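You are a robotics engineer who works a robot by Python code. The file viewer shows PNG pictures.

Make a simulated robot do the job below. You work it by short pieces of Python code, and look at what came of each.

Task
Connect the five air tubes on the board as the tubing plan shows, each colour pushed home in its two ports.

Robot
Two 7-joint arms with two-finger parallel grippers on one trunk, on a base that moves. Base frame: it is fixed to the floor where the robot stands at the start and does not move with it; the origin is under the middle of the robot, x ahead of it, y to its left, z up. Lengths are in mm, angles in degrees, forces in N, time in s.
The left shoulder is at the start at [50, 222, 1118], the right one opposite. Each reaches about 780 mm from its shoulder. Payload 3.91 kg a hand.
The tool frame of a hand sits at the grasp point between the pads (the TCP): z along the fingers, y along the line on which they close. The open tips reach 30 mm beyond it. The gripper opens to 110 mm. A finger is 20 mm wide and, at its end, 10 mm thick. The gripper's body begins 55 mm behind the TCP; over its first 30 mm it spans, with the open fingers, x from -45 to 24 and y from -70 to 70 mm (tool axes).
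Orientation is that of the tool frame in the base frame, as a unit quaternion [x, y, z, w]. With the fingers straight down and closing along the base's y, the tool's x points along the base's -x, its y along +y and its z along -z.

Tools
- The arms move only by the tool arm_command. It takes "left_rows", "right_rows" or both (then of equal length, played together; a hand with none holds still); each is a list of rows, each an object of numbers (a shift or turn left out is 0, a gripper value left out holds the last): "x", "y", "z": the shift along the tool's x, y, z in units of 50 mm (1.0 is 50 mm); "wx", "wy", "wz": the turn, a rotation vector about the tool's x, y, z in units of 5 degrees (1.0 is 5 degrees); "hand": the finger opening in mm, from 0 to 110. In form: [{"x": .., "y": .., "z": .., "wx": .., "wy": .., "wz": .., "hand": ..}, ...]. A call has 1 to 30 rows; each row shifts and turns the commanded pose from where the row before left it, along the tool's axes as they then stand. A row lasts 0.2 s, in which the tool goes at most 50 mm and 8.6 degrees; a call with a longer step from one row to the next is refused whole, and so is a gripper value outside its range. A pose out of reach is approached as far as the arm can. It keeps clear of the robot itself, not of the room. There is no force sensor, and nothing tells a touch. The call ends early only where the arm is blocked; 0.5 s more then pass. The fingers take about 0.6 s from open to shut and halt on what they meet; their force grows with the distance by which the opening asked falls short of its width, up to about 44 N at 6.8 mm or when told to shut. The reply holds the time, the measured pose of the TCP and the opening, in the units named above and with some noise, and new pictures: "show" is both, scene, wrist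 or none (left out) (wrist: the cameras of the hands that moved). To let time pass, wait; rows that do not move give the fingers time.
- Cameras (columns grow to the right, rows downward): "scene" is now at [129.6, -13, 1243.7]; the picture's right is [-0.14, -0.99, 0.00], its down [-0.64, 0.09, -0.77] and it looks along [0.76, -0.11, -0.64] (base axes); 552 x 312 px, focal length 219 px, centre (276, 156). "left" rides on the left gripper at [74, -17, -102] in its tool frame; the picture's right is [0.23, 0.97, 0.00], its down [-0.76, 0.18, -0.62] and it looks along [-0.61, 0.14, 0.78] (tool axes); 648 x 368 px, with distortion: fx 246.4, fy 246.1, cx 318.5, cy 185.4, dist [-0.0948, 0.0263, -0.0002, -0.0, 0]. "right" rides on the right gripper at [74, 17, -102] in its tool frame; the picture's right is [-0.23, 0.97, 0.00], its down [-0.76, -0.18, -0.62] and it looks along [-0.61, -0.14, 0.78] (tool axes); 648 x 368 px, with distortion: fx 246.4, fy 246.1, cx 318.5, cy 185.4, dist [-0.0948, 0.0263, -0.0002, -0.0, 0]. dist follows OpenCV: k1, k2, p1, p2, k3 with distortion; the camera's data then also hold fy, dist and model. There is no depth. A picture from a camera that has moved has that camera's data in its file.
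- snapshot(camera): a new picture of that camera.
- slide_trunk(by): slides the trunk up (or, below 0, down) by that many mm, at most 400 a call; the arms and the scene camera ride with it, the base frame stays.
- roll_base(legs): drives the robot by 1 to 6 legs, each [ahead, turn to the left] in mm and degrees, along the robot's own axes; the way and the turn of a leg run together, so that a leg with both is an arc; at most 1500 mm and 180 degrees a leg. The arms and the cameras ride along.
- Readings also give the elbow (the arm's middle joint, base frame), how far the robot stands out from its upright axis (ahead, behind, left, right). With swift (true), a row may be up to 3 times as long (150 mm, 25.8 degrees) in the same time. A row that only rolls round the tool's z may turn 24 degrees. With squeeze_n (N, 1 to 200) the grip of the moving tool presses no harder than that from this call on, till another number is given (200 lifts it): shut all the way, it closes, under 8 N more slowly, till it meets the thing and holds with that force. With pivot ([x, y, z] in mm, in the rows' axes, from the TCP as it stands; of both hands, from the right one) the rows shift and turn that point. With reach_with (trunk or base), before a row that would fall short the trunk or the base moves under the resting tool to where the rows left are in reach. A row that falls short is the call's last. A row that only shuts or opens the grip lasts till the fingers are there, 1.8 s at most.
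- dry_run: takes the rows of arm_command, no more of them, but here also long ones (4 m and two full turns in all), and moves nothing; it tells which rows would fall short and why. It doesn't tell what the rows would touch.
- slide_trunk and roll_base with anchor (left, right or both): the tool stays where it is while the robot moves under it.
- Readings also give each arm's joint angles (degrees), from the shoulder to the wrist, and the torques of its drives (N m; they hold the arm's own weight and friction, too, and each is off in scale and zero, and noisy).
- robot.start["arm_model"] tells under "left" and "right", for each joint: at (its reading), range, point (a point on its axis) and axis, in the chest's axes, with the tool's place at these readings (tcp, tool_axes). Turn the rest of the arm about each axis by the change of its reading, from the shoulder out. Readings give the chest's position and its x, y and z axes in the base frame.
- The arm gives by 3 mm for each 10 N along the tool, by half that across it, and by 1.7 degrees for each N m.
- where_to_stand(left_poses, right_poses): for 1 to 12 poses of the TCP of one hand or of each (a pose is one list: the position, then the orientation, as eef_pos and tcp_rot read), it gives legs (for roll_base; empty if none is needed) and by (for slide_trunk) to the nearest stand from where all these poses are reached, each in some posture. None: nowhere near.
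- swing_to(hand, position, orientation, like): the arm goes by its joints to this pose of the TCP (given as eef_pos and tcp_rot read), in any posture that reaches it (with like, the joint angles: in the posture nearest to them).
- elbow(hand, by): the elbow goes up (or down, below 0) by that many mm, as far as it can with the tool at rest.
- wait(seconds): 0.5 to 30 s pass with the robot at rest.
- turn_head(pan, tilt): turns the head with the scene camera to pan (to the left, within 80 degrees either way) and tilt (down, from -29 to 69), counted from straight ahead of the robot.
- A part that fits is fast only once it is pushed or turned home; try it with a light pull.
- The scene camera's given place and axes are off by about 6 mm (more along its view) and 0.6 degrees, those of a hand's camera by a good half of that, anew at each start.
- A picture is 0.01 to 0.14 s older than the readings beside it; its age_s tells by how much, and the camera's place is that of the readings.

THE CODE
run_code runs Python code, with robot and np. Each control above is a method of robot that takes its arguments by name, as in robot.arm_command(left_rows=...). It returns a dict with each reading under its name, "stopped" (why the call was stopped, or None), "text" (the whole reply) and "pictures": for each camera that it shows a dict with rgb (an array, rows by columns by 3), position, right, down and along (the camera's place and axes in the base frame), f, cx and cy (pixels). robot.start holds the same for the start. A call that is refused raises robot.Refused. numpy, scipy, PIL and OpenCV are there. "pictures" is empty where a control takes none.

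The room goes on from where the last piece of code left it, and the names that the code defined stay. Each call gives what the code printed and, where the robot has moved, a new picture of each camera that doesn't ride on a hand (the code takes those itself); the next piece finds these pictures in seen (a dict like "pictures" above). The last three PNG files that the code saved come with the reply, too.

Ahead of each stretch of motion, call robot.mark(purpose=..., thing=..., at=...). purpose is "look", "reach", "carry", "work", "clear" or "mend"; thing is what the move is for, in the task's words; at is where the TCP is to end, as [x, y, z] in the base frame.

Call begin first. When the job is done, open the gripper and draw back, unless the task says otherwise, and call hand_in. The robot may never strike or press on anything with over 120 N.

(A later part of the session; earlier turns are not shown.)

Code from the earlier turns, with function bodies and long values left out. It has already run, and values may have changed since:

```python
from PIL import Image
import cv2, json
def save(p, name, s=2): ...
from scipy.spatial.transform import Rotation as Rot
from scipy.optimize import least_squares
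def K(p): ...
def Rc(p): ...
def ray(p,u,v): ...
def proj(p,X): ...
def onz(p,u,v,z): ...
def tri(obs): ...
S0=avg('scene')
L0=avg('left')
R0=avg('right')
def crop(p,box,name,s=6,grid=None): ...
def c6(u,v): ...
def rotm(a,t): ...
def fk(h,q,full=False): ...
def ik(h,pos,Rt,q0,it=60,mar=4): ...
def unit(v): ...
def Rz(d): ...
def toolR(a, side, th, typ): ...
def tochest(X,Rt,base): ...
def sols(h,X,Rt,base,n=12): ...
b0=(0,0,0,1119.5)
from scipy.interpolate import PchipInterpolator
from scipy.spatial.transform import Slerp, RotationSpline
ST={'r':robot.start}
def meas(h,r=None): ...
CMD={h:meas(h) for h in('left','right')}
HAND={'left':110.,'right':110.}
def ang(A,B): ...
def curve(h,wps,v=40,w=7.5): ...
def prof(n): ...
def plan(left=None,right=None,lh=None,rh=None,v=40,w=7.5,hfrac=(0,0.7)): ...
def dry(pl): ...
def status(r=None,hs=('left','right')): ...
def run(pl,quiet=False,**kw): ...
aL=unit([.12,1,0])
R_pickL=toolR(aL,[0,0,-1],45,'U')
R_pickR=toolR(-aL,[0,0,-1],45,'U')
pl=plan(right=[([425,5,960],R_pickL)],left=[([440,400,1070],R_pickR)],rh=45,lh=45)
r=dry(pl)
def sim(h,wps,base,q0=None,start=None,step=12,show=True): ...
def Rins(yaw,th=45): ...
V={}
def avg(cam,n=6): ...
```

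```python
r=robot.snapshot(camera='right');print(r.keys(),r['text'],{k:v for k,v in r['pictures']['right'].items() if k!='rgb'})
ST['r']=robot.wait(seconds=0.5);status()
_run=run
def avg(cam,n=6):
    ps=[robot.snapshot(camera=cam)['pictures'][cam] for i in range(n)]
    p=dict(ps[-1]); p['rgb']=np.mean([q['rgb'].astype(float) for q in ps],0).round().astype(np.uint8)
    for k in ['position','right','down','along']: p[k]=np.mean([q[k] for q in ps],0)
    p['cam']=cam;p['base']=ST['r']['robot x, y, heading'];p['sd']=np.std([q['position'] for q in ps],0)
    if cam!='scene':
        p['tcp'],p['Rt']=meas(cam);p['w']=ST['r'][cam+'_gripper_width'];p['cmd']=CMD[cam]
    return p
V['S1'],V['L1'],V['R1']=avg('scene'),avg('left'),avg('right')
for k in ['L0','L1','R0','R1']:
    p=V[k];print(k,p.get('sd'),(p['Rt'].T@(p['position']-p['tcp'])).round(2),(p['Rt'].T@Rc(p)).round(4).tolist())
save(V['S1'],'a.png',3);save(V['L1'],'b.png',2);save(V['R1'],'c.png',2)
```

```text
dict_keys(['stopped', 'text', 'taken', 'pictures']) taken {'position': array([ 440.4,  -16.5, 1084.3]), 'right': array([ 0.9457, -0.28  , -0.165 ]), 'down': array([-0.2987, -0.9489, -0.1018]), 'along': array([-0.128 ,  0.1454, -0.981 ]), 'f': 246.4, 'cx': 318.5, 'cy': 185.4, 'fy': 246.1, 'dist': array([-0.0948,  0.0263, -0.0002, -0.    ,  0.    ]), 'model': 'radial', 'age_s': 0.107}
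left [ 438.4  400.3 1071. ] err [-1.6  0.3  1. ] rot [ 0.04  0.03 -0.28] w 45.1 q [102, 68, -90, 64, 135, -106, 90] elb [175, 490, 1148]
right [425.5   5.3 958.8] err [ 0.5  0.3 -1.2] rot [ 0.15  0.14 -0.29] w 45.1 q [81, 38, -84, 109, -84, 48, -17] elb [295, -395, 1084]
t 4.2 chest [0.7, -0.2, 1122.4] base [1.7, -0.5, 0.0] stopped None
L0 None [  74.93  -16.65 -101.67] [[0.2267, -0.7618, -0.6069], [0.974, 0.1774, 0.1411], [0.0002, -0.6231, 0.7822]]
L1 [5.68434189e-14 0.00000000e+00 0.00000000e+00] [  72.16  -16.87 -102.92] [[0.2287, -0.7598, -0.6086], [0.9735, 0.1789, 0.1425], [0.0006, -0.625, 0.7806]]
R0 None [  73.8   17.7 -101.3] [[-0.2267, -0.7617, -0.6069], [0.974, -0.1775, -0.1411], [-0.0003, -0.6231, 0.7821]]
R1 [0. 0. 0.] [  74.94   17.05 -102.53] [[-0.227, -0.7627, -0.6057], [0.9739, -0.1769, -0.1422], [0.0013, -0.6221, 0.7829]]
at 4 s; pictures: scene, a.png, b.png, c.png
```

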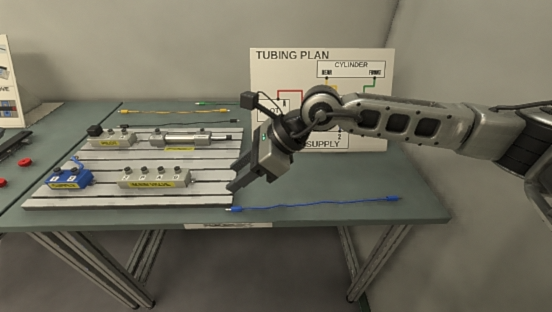

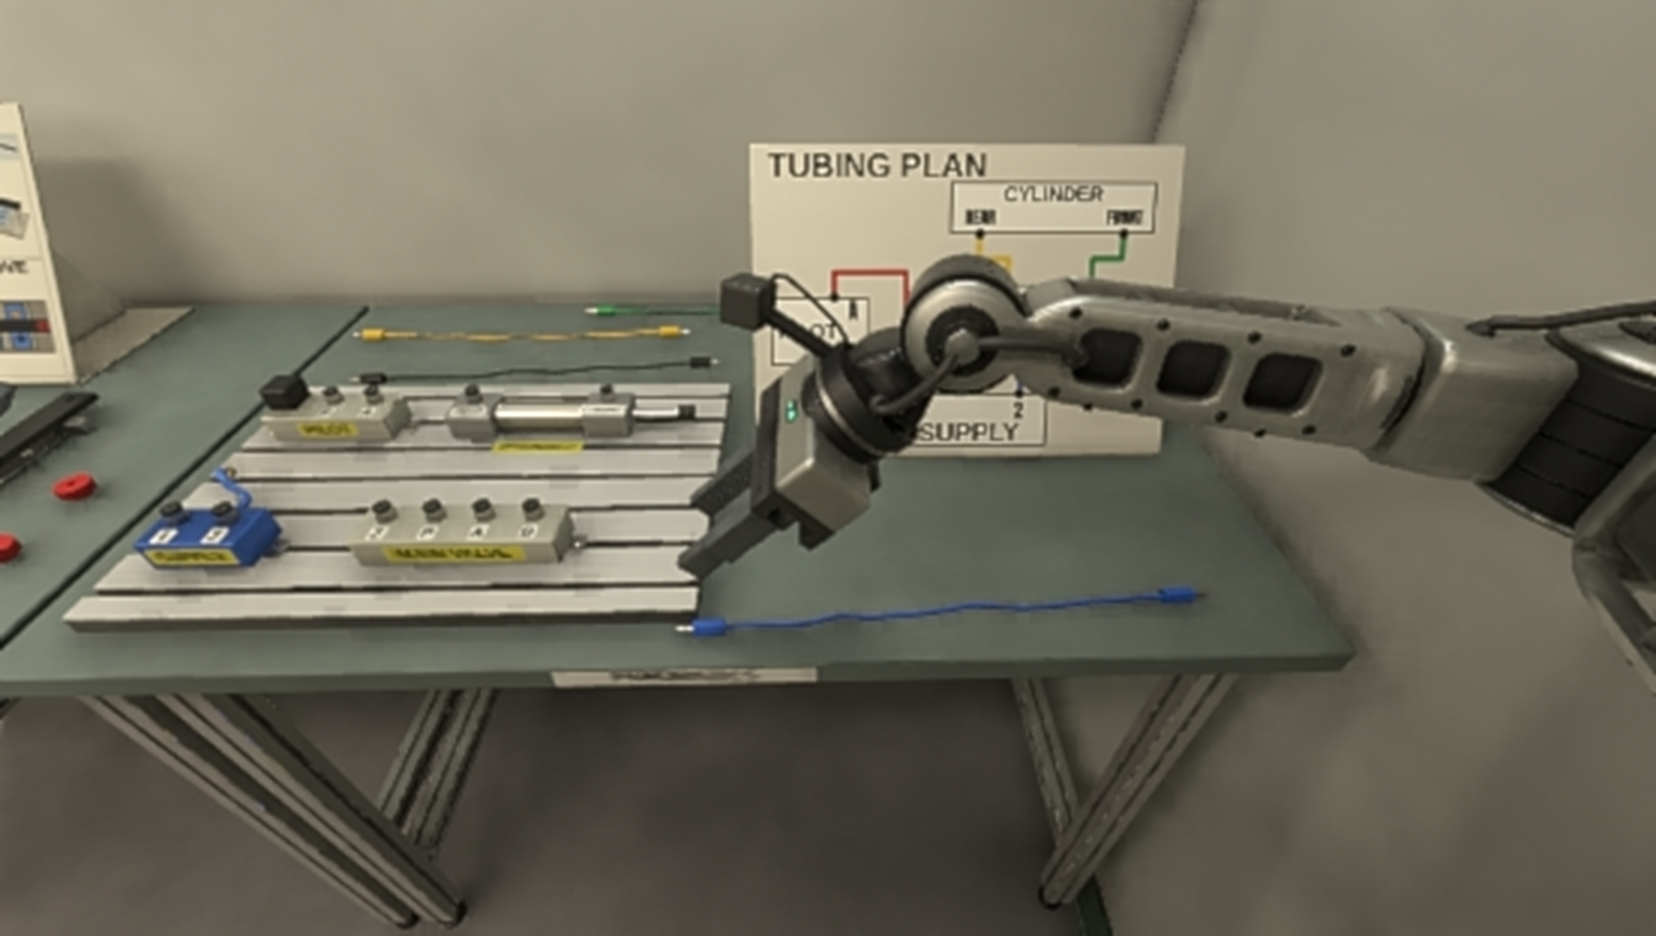

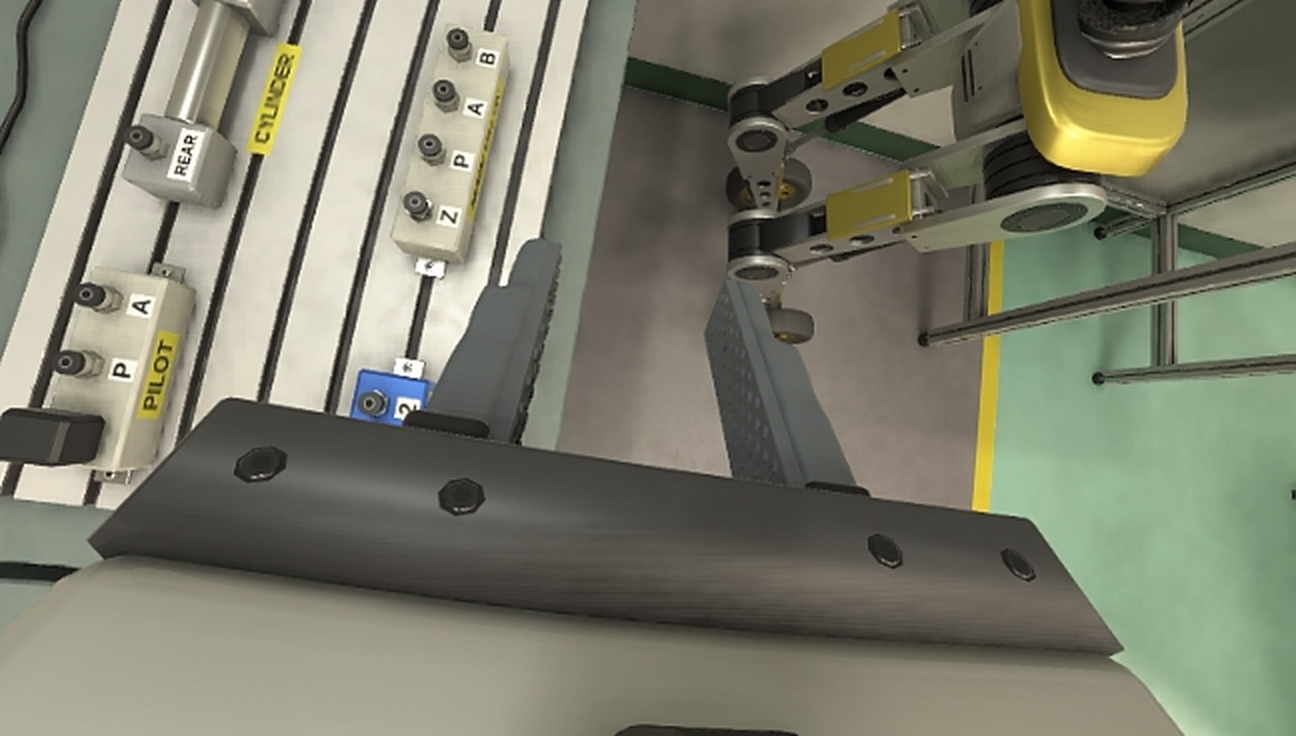

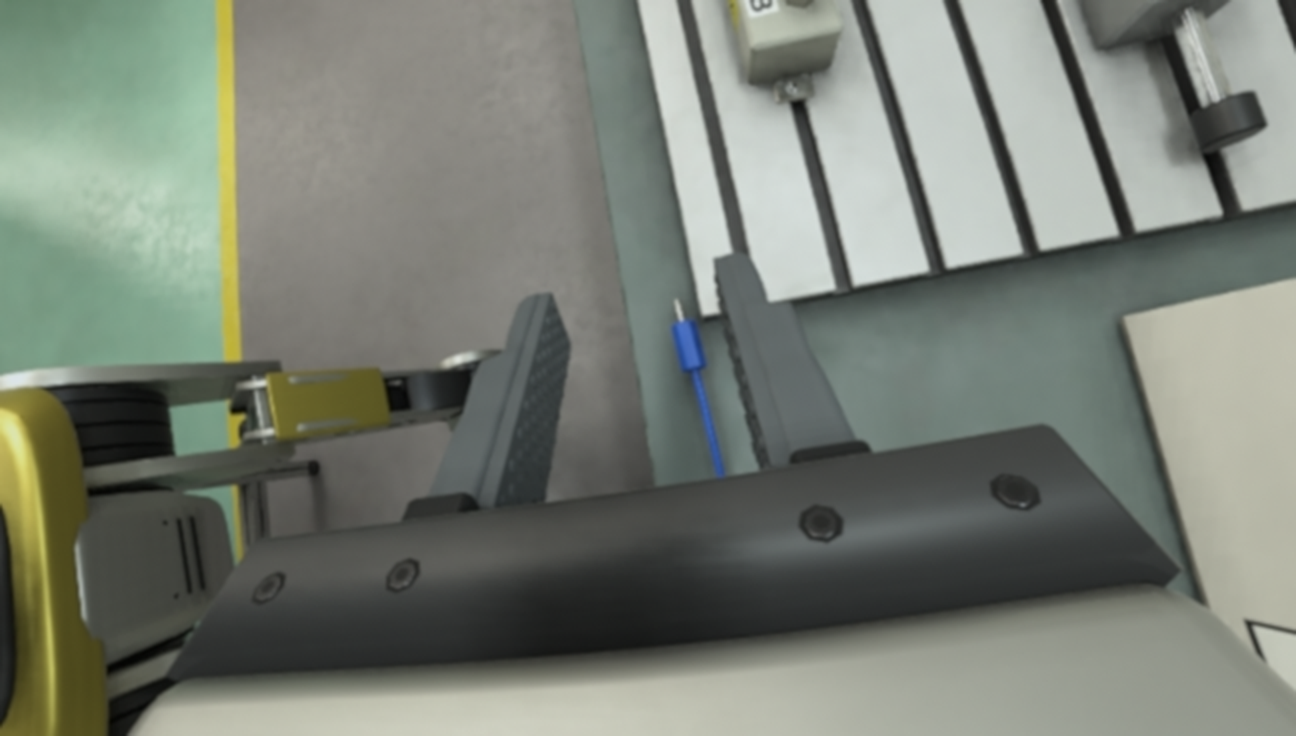

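```python
from PIL import ImageDraw, ImageFont
try: FONT=ImageFont.truetype('DejaVuSans.ttf',13)
except: FONT=ImageFont.load_default()
def tile(p,cu,cv_,hw=20,hh=None,s=10,pts=None,lines=None,label='',gam=1.0,step=10):
    hh=hh or hw;x0=int(round(cu))-hw;y0=int(round(cv_))-hh;W,H=2*hw*s,2*hh*s
    M=np.array([[1/s,0,x0],[0,1/s,y0]],float)
    im=cv2.warpAffine(p['rgb'],M,(W,H),flags=cv2.INTER_CUBIC|cv2.WARP_INVERSE_MAP)
    if gam!=1: im=(255*(im/255.)**gam).astype(np.uint8)
    im=Image.fromarray(im);d=ImageDraw.Draw(im)
    for u in range(x0,x0+2*hw):
        if u%step==0: d.line([((u-x0)*s,0),((u-x0)*s,8)],fill='red');d.text(((u-x0)*s+2,6),str(u),fill='red',font=FONT)
    for v in range(y0,y0+2*hh):
        if v%step==0: d.line([(0,(v-y0)*s),(8,(v-y0)*s)],fill='red');d.text((10,(v-y0)*s-6),str(v),fill='red',font=FONT)
    for l in (lines or []):
        d.line([((a-x0)*s,(b-y0)*s) for a,b in l],fill=(255,0,255),width=1)
    for a,b in (pts if pts is not None else []):
        a=(a-x0)*s;b=(b-y0)*s;d.line([(a-5,b),(a+5,b)],fill=(0,255,0));d.line([(a,b-5),(a,b+5)],fill=(0,255,0))
    d.text((W-150,H-16),f'{label} o=({x0},{y0}) s={s}',fill='yellow',font=FONT)
    return im
def mosaic(ts,name,cols=4):
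    w=max(t.width for t in ts);h=max(t.height for t in ts);cols=min(cols,len(ts));rows=(len(ts)+cols-1)//cols
    im=Image.new('RGB',(w*cols,h*rows))
    for i,t in enumerate(ts): im.paste(t,((i%cols)*w,(i//cols)*h))
    im.save(name)
tile(V['R1'],350,165,50,40,12,label='R1').save('a.png')
tile(V['L1'],130,110,120,110,5,label='L1',gam=.8).save('b.png')
tile(V['S1'],140,155,120,65,6,label='S1',gam=.8).save('c.png')
```

```text
at 4 s; pictures: a.png, b.png, c.png
```

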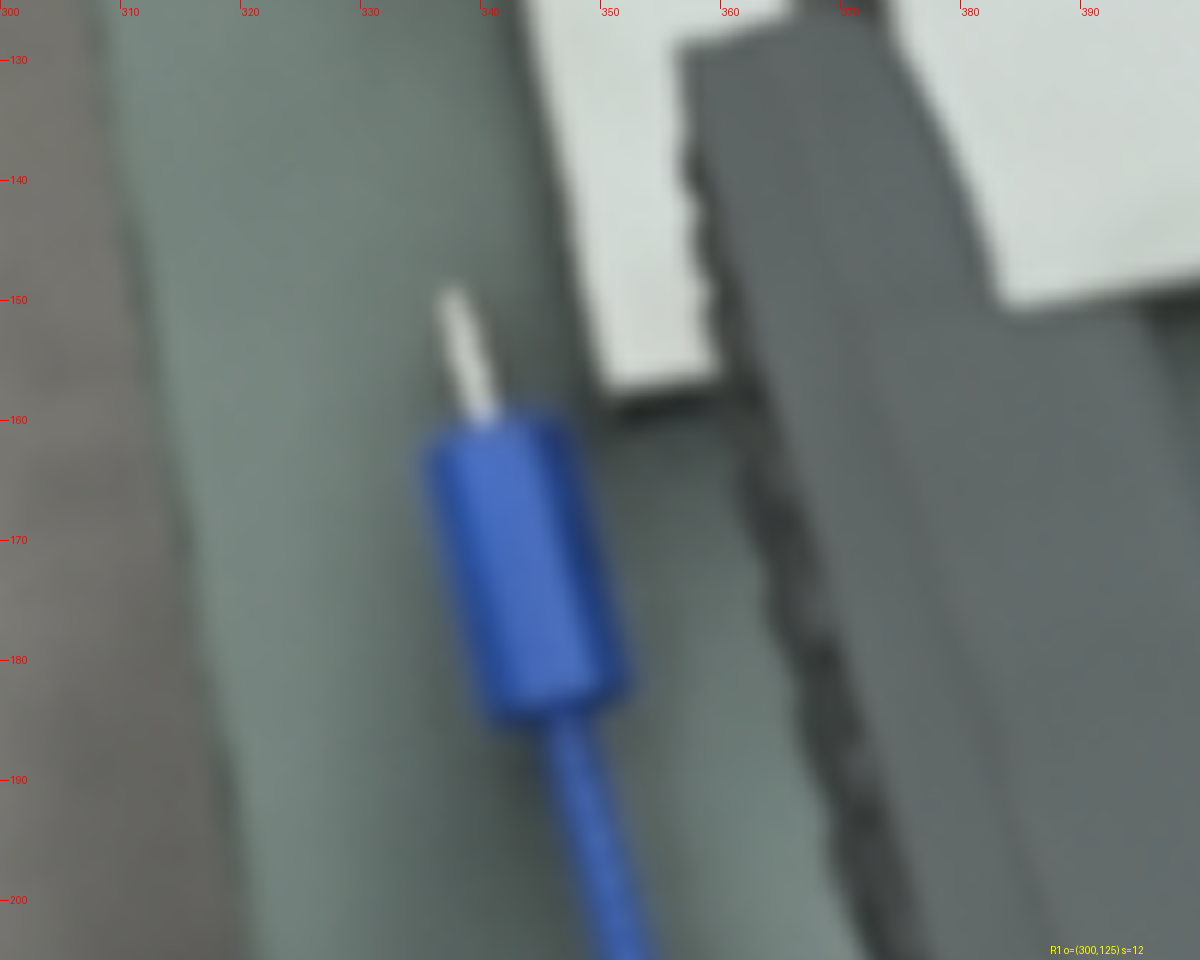

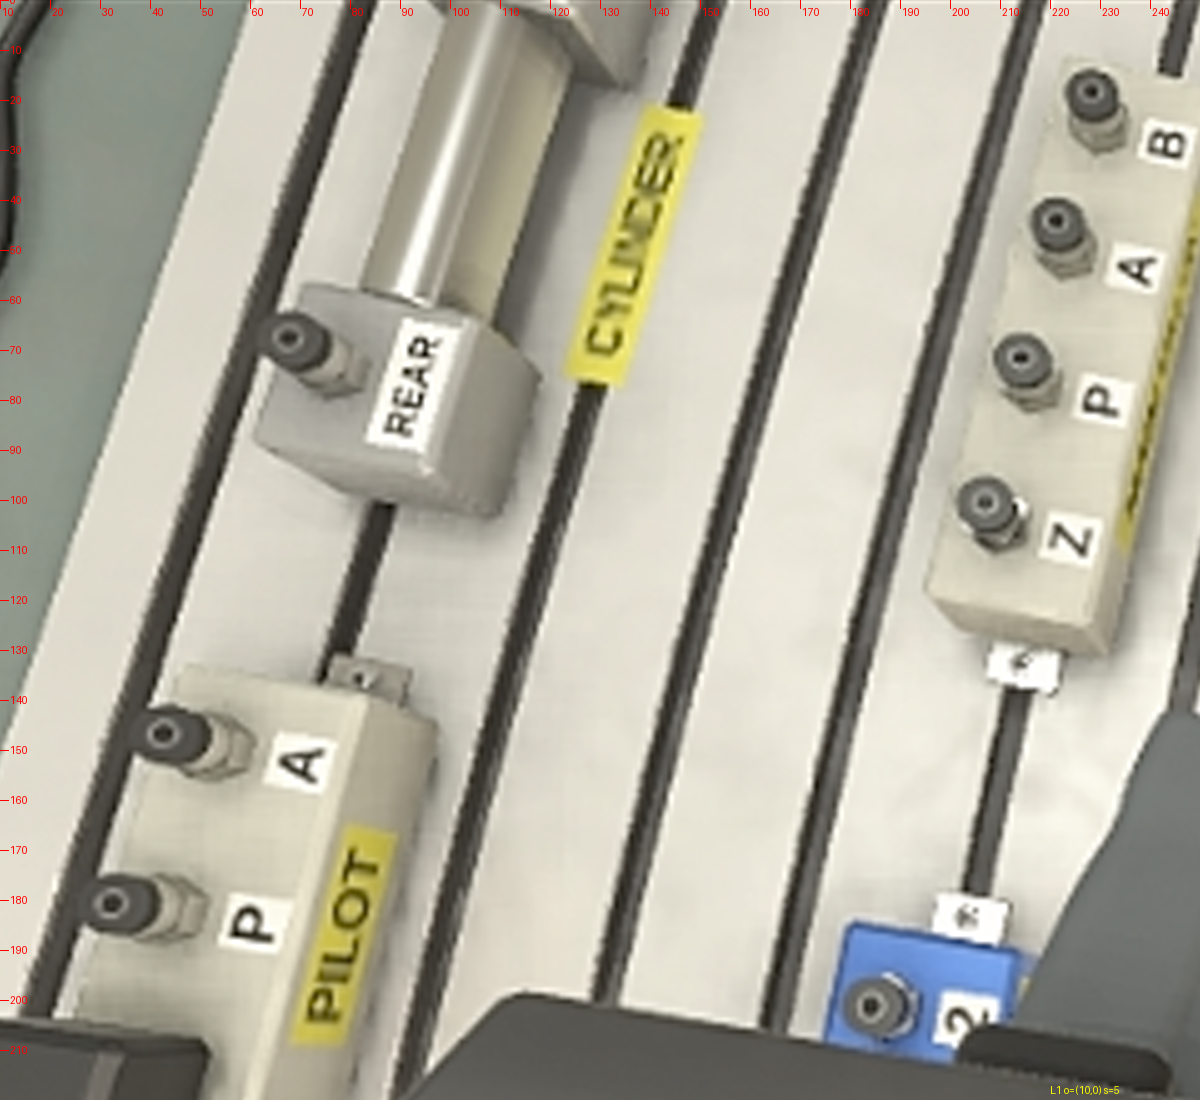

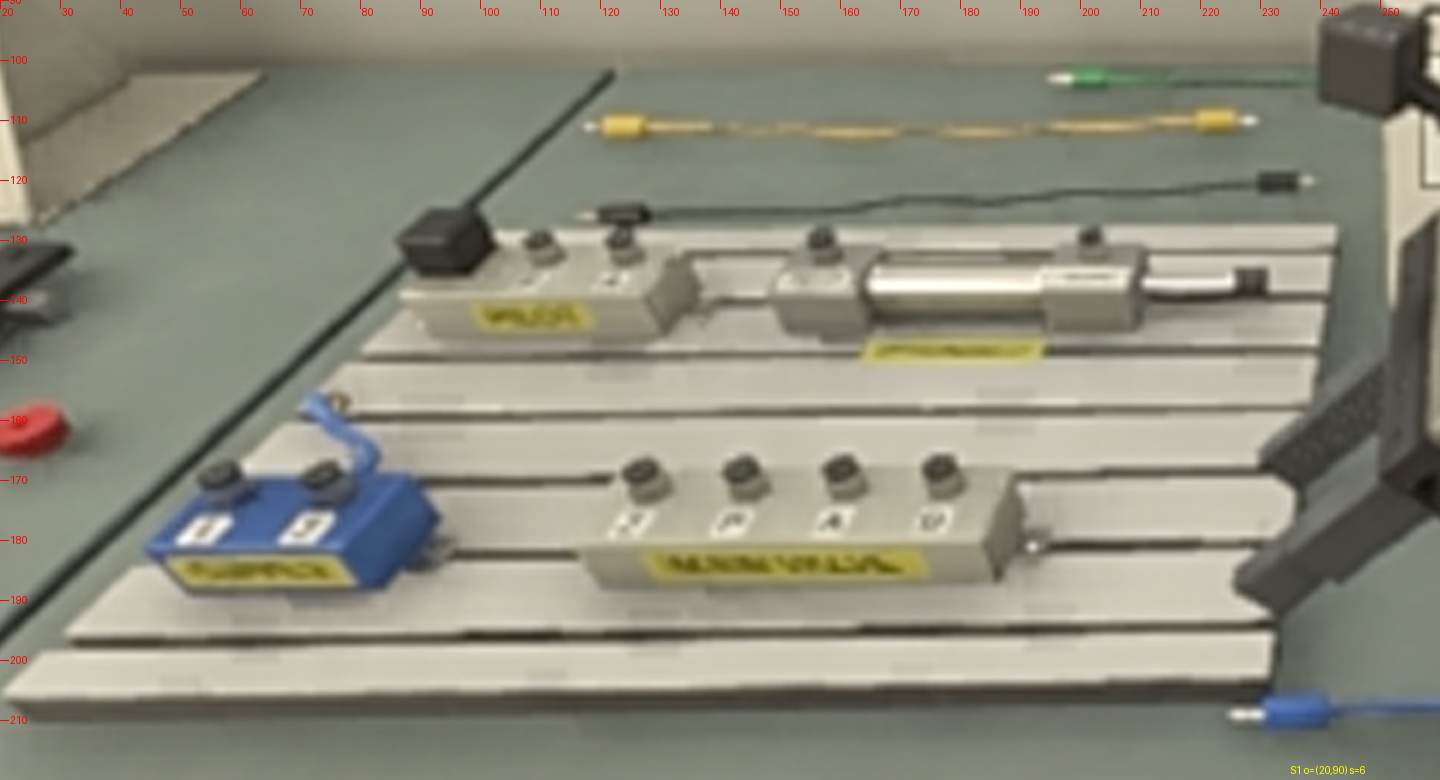

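```python
tile(V['L0'],320,180,110,70,6,label='L0').save('a.png')
tile(V['R0'],540,180,108,80,6,label='R0').save('b.png')
tile(V['R1'],490,90,158,90,4,label='R1').save('c.png')
```

```text
at 4 s; pictures: a.png, b.png, c.png
```

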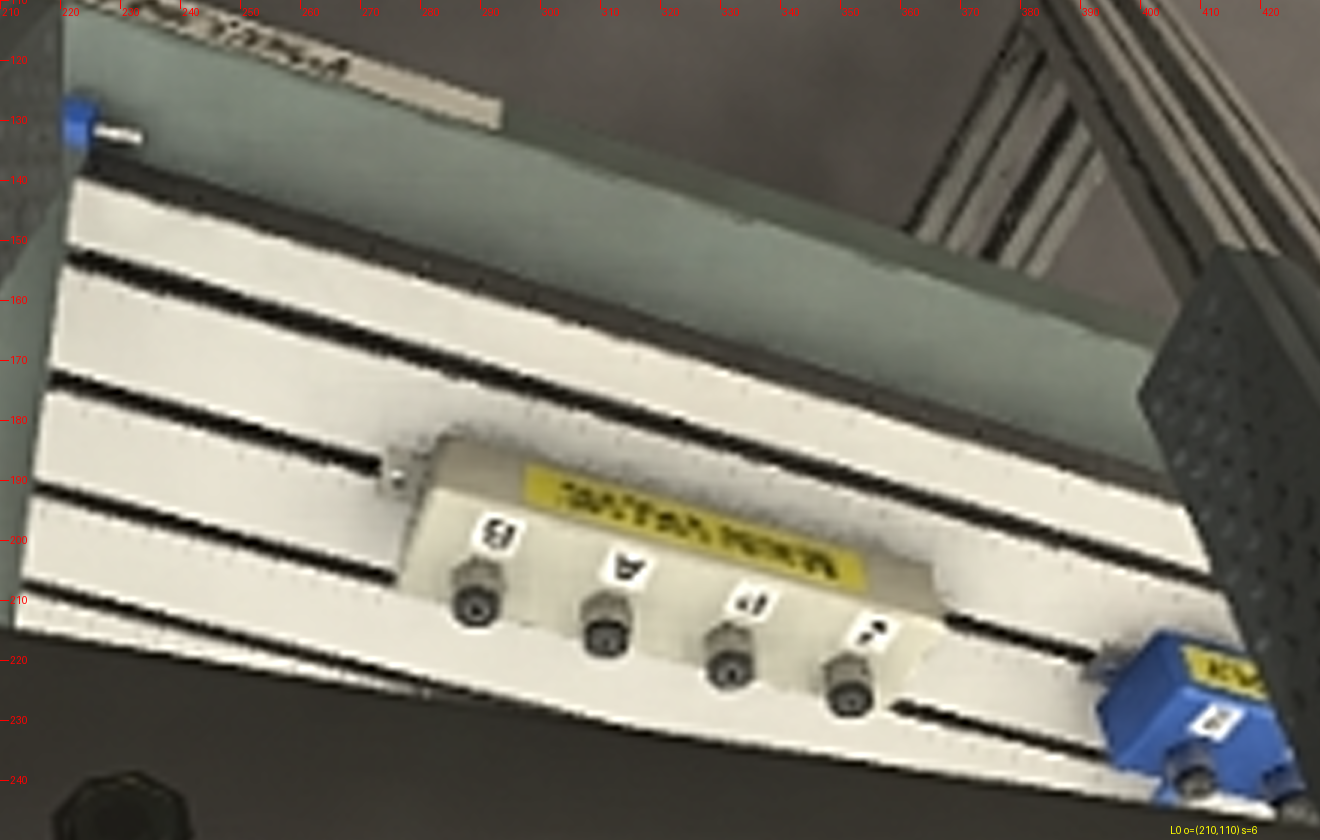

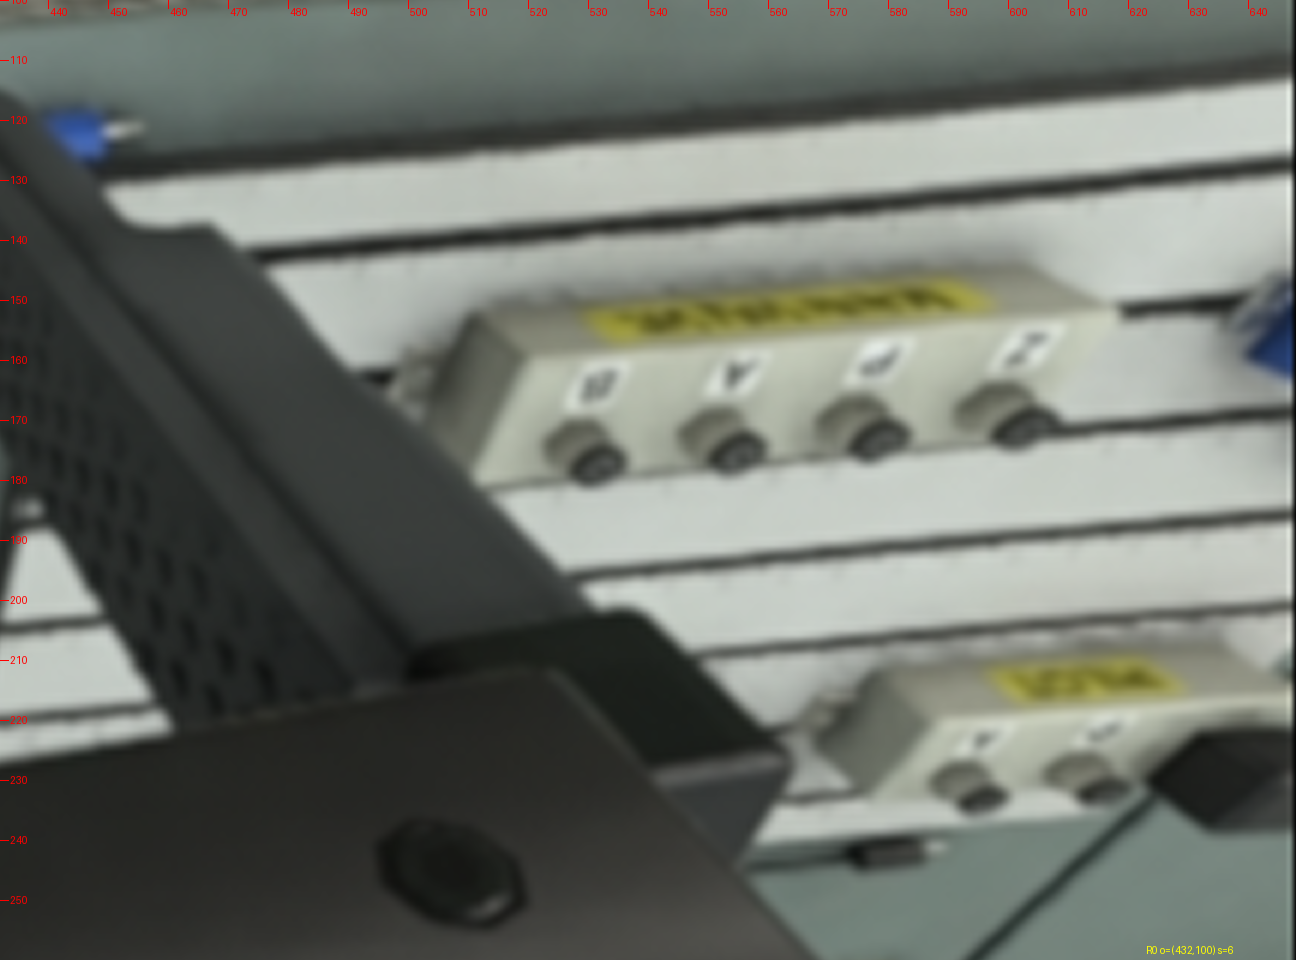

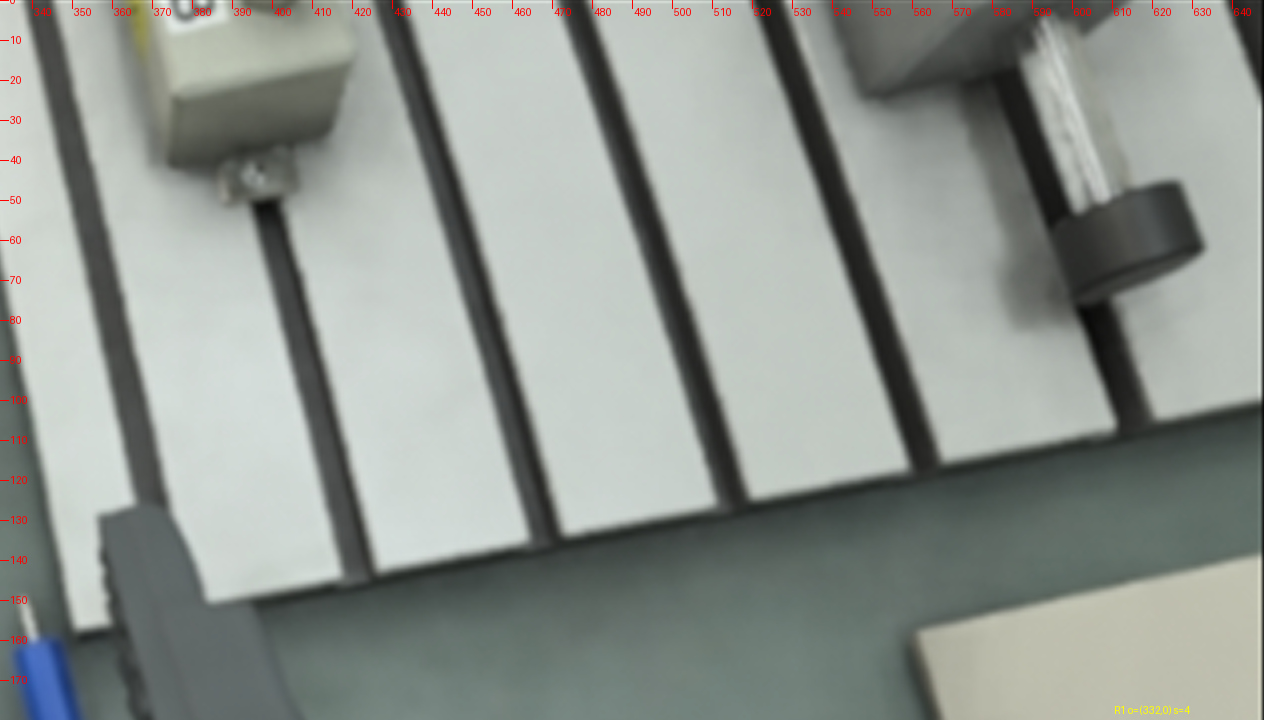

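```python
OBS={}
def add(view,o,s,**kw):
    for n,(a,b) in kw.items(): OBS[(view,n)]=(o[0]+a/s,o[1]+b/s)
add('L1',(10,0),5,B=(1091,93),A=(1056,220),P=(1020,358),Z=(985,502),S2=(871,1006),REAR=(289,338),pA=(163,734),pP=(112,903),lB=(1167,143),lA=(1137,270),lP=(1101,402),lZ=(1071,540))
add('L0',(210,110),6,B=(478,607),A=(607,637),P=(731,668),Z=(851,699),S2=(1193,780),btip=(143,137),bfr=(95,128),FR=(76,177),sl2=(50,377),sl3=(35,487),sl4=(22,586),lB=(495,535),lA=(625,568),lP=(750,601),lZ=(873,633))
add('R0',(432,100),6,B=(600,466),A=(741,454),P=(884,441),Z=(1027,428),pA=(985,798),pP=(1106,792),btip=(142,127),bfr=(105,133),lB=(598,385),lA=(735,373),lP=(880,360),lZ=(1026,349))
add('R1',(332,0),4,sl2=(359,574),sl3=(546,538),sl4=(733,503),sl5=(926,465),sl6=(1136,424))
add('R1',(300,125),12,FR=(605,392),btip=(450,288),bfr=(492,422),bbk=(563,708))
add('S1',(20,90),6,S1=(219,470),S2=(323,470),Z=(641,467),P=(743,465),A=(842,464),B=(941,463),pP=(538,240),pA=(620,238),REAR=(821,236),FRONT=(1091,234),FR=(1272,680),FL=(2,697),BR=(1338,226),btip=(1229,715),bfr=(1266,714),bbk=(1329,711),lZ=(632,524),lP=(733,523),lA=(835,522),lB=(935,521),sl5=(1320,348),sl6=(1327,296),sl4=(1310,410))
LEVEL=[['B','A','P','Z'],['S1','S2'],['pA','pP'],['REAR','FRONT'],['FR','FL','BR','sl2','sl3','sl4','sl5','sl6'],['btip','bfr','bbk'],['lB','lA','lP','lZ']]
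MOUNT={c:np.zeros(6) for c in('scene','left','right')};DV={};PT={}
def adj(p,m):
    q=dict(p);Rm=Rc(p);q['position']=np.array(p['position'])+Rm@m[:3];R2=Rm@Rot.from_rotvec(np.radians(m[3:])).as_matrix()
    q['right'],q['down'],q['along']=R2.T;return q
def cam(k):
    p=V[k];return adj(p,MOUNT[p['cam']]+DV.get(k,0))
def ba(sv=(0.7,0.12),verbose=True,extra=None):
    views=sorted({k for k,_ in OBS});names=sorted({n for _,n in OBS});cams=['scene','left','right']
    for n in names:
        if n not in PT:
            ob=[(cam(k),*OBS[(k,m)]) for k,m in OBS if m==n]
            PT[n]=tri(ob)[0] if len(ob)>1 else onz(*ob[0],870)
    x0=np.r_[np.concatenate([MOUNT[c] for c in cams]),np.concatenate([DV.get(k,np.zeros(6)) for k in views]),np.concatenate([PT[n] for n in names])]
    byv={k:[n for kk,n in OBS if kk==k] for k in views};uv={k:np.array([OBS[(k,n)] for n in byv[k]]) for k in views}
    def unpack(x):
        return ({c:x[6*i:6*i+6] for i,c in enumerate(cams)},{k:x[18+6*i:24+6*i] for i,k in enumerate(views)},{n:x[18+6*len(views)+3*i:21+6*len(views)+3*i] for i,n in enumerate(names)})
    def res(x):
        M,D,X=unpack(x);o=[]
        for k in views:
            o.append(((proj(adj(V[k],M[V[k]['cam']]+D[k]),[X[n] for n in byv[k]])-uv[k])/0.35).ravel());o.append(D[k]/np.repeat(V[k].get('sv',sv),3))
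        for c in cams: o.append(M[c]/(np.array([5,5,8,.5,.5,.5]) if c=='scene' else np.array([2.5,2.5,3.5,.35,.35,.35])))
        for g in LEVEL:
            z=np.array([X[n][2] for n in g if n in X]);o.append((z-z.mean())/0.1)
        if extra: o.append(extra(M,D,X))
        return np.concatenate(o)
    s=least_squares(res,x0,loss='soft_l1',f_scale=2.0,x_scale='jac');M,D,X=unpack(s.x)
    MOUNT.update(M);DV.update(D);PT.update(X)
    C=np.linalg.pinv(s.jac.T@s.jac);Ms,Ds,Xs=unpack(np.sqrt(np.diag(C)))
    if verbose:
        for c in cams: print(c,M[c].round(2),'+-',Ms[c].round(2))
        for k in views:
            e=proj(cam(k),[X[n] for n in byv[k]])-uv[k];print(k,D[k].round(2),'rms',np.sqrt((e**2).mean()).round(2),[(n,ee.round(1).tolist()) for n,ee in zip(byv[k],e) if abs(ee).max()>0.9])
        for n in names: print(n,X[n].round(1),Xs[n].round(1))
ba()
```

```text
scene [  1.22   3.23 -21.3   -0.17   0.51  -0.64] +- [2.14 2.57 3.42 0.25 0.24 0.23]
left [-0.09  1.04  3.12 -0.06  0.57  0.  ] +- [1.53 1.57 2.54 0.18 0.2  0.21]
right [-2.08 -2.1   0.41  0.01  0.19 -0.11] +- [1.38 1.43 2.45 0.24 0.21 0.19]
L0 [ 0.17  0.32 -0.04 -0.11  0.03  0.08] rms 0.25 []
L1 [-0.18 -0.24  0.15  0.1   0.03 -0.08] rms 0.18 []
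R0 [-0.12 -0.08 -0.17  0.    0.03  0.03] rms 0.29 []
R1 [-0.04 -0.07  0.19  0.   -0.   -0.04] rms 0.09 []
S1 [ 0.02  0.06 -0.1  -0.01  0.03 -0.03] rms 0.21 []
A [542.1 208.8 883.1] [1.2 1.  1.8]
B [537.6 169.  883.1] [1.2 1.  1.8]
BR [771.8   3.2 836.6] [3.7 2.  2. ]
FL [501.7 518.5 836.6] [2.6 3.4 2. ]
FR [446.9  39.9 836.6] [1.  0.9 2. ]
FRONT [706.  126.9 883.4] [3.3 1.7 2.3]
P [546.7 248.9 883.1] [1.3 1.1 1.8]
REAR [719.9 261.8 883.4] [2.2 1.5 2.3]
S1 [573.1 457.5 881.6] [2.4 2.4 2.2]
S2 [566.5 415.9 881.6] [1.5 1.6 2.2]
Z [551.2 288.7 883.1] [1.3 1.2 1.8]
bbk [435.3  16.5 827.6] [1.1 0.9 1.8]
bfr [436.7  42.6 827.6] [1.  0.9 1.8]
btip [437.   55.1 827.6] [1.  0.9 1.8]
lA [523.5 210.9 869.7] [1.2 1.  1.8]
lB [519.1 171.1 869.7] [1.2 1.  1.8]
lP [528.6 251.5 869.7] [1.2 1.1 1.8]
lZ [533.  291.4 869.7] [1.3 1.2 1.8]
pA [732.2 361.5 882.6] [2.3 1.7 2.3]
pP [736.8 401.5 882.6] [2.4 1.9 2.3]
sl2 [518.2  32.  836.6] [1.2 0.9 2. ]
sl3 [564.2  26.6 836.6] [1.4 1.  2. ]
sl4 [609.9  21.1 836.6] [1.7 1.1 2. ]
sl5 [656.1  15.9 836.6] [2.  1.2 2. ]
sl6 [701.7  10.5 836.6] [2.3 1.3 2. ]
at 4 s; pictures: none, as the robot has not moved
```

```python
def pickpose(corner,a,th=45):
    Rt=toolR(a,[0,0,-1],th,'U');return np.array(corner,float)-Rt@[-10,0,30],Rt
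a=unit([.052,1,0]);pg,Rg=pickpose([435.7,23,822.5],a);print(pg)
robot.mark(purpose='reach',thing='blue tube',at=pg.tolist())
run(plan(right=[(pg+[0,-3,26],Rg)],rh=26,v=30))
V['R2']=avg('right');p=V['R2'];print((p['Rt'].T@(p['position']-p['tcp'])).round(2))
def fing(k,w=None):
    p=V[k];w=(w or p['w'])/2;ls=[]
    for s in(1,-1):
        X=np.array([[10,s*w,-20],[10,s*w,30],[-10,s*w,30],[-10,s*w,-20]]);ls.append(proj(cam(k),X@p['Rt'].T+p['tcp']))
    return ls
save(V['R2'],'a.png',2)
tile(V['R2'],325,160,60,50,10,pts=proj(cam('R2'),[PT[n] for n in['btip','bfr','bbk','FR']]),lines=fing('R2'),gam=.8).save('b.png')
tile(V['R1'],325,160,60,50,10,lines=fing('R1'),gam=.8).save('c.png')
```

```text
[434.96560118   8.87694586 850.78427125]
right [435.4   5.3 876.8] err [ 0.4 -0.6  0. ] rot [0.19 0.26 0.01] w 25.9 q [71, 36, -87, 101, -84, 44, -32] elb [292, -380, 1040]
t 5.6 chest [0.7, -0.2, 1122.4] base [1.7, -0.5, 0.0] stopped None
[  74.45   16.63 -100.83]
at 6 s; pictures: scene, a.png, b.png, c.png
```

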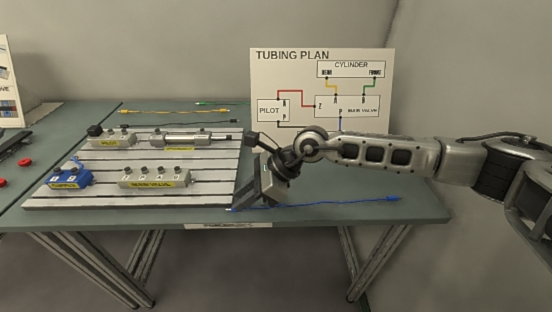

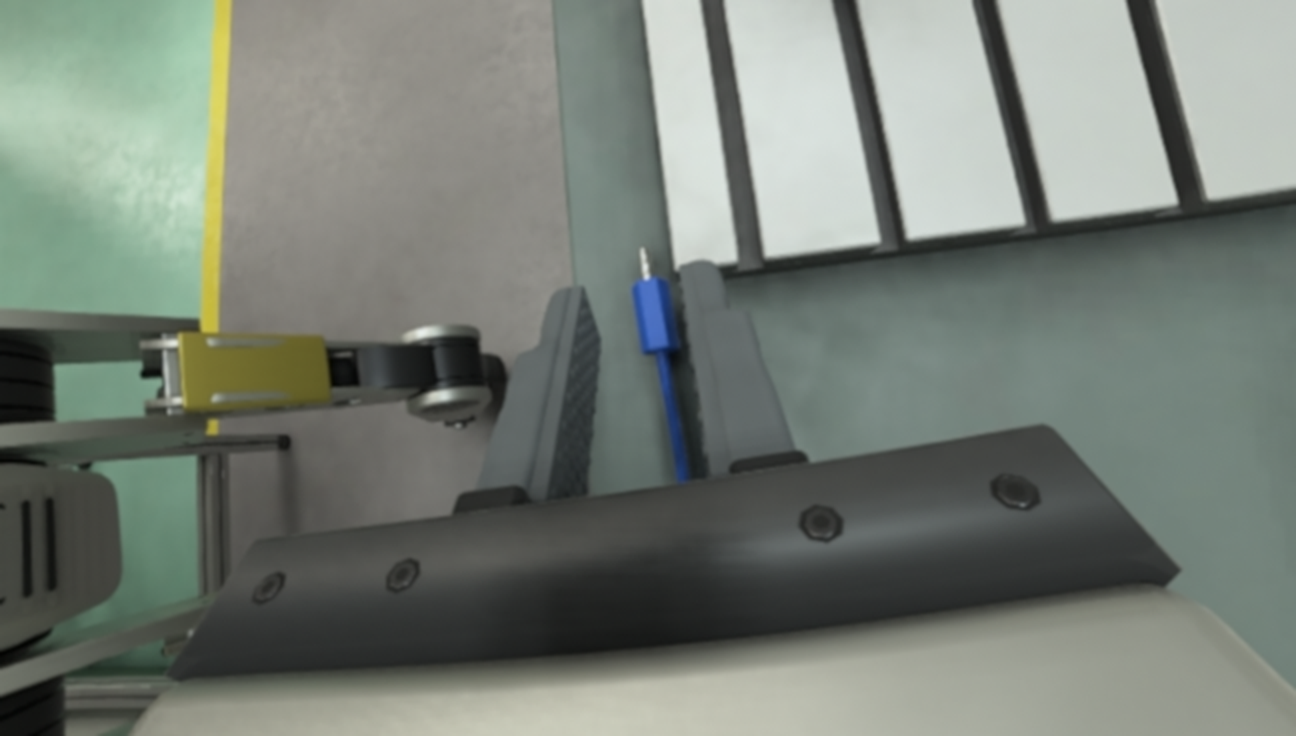

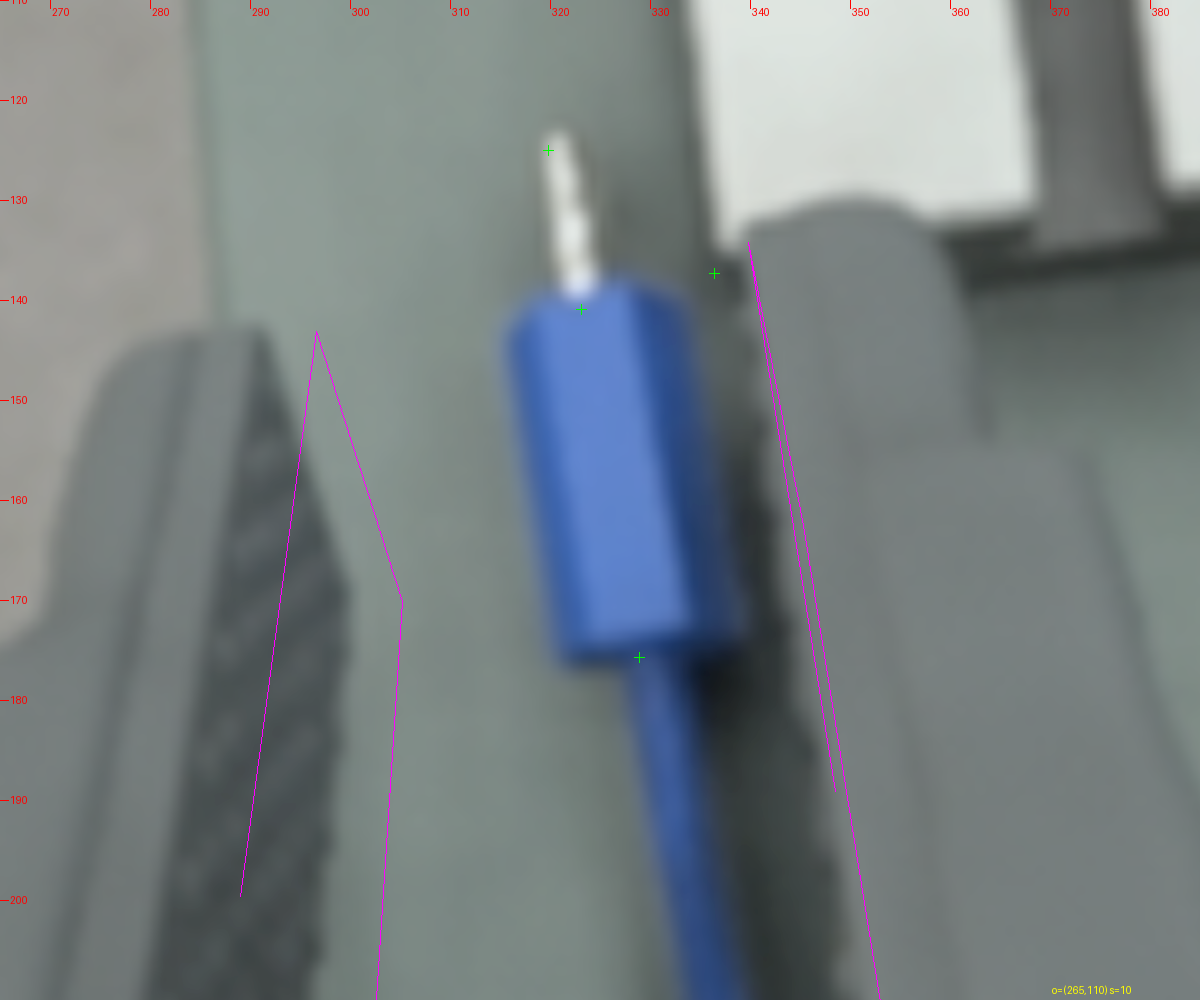

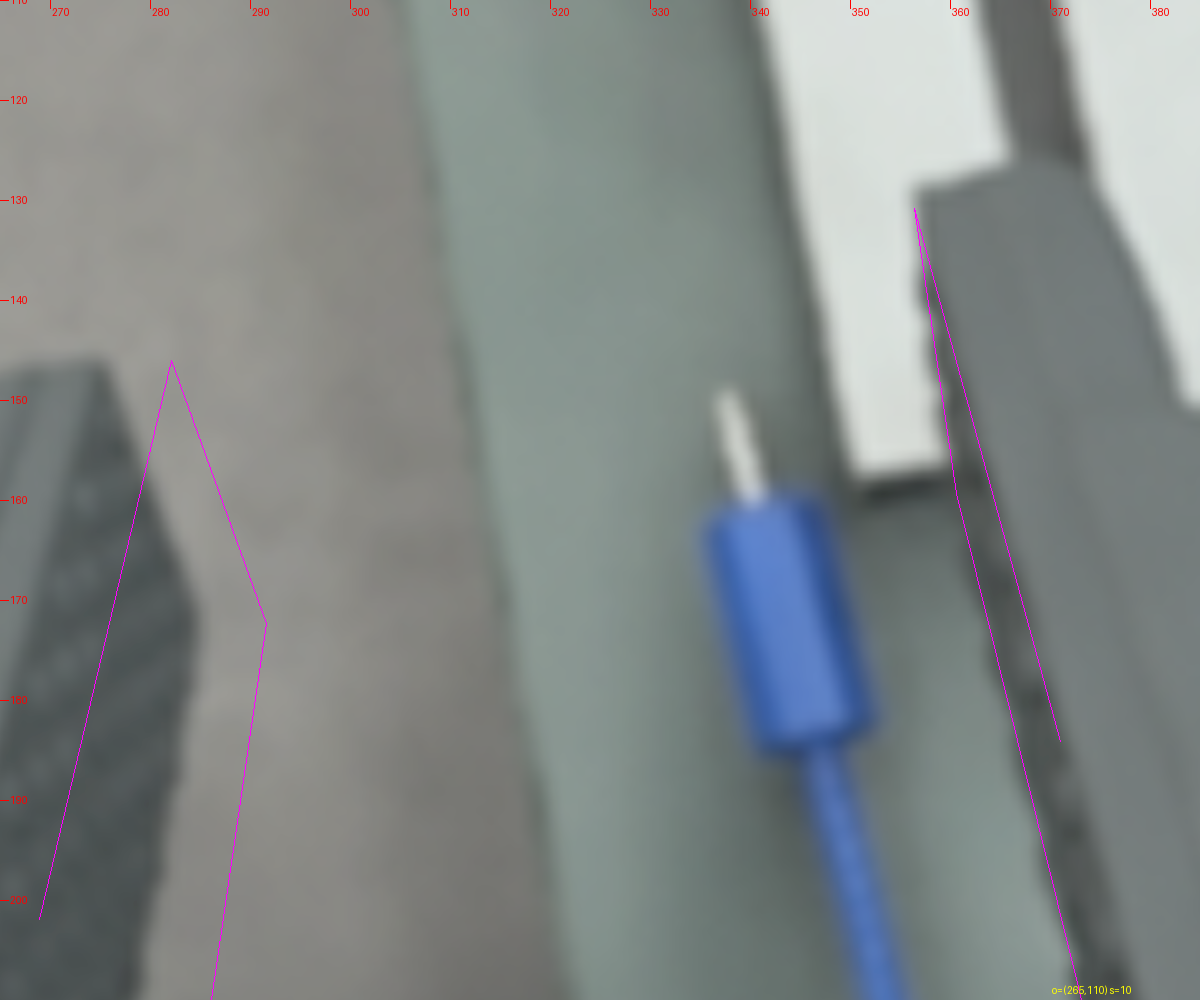

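```python
V['S2']=avg('scene');tile(V['S2'],322,100,80,60,8).save('a.png')
mosaic([tile(V['R0'],230,170,25,25,8,gam=.7),tile(V['R0'],420,133,25,25,8,gam=.7),tile(V['L0'],215,125,25,25,8,gam=.7),tile(V['L0'],408,165,25,25,8,gam=.7),tile(V['L1'],275,135,25,25,8,gam=.7),tile(V['L1'],360,155,25,25,8,gam=.7)],'b.png',3)
tile(V['R2'],490,110,158,60,4,label='R2').save('c.png')
```

```text
at 6 s; pictures: a.png, b.png, c.png
```

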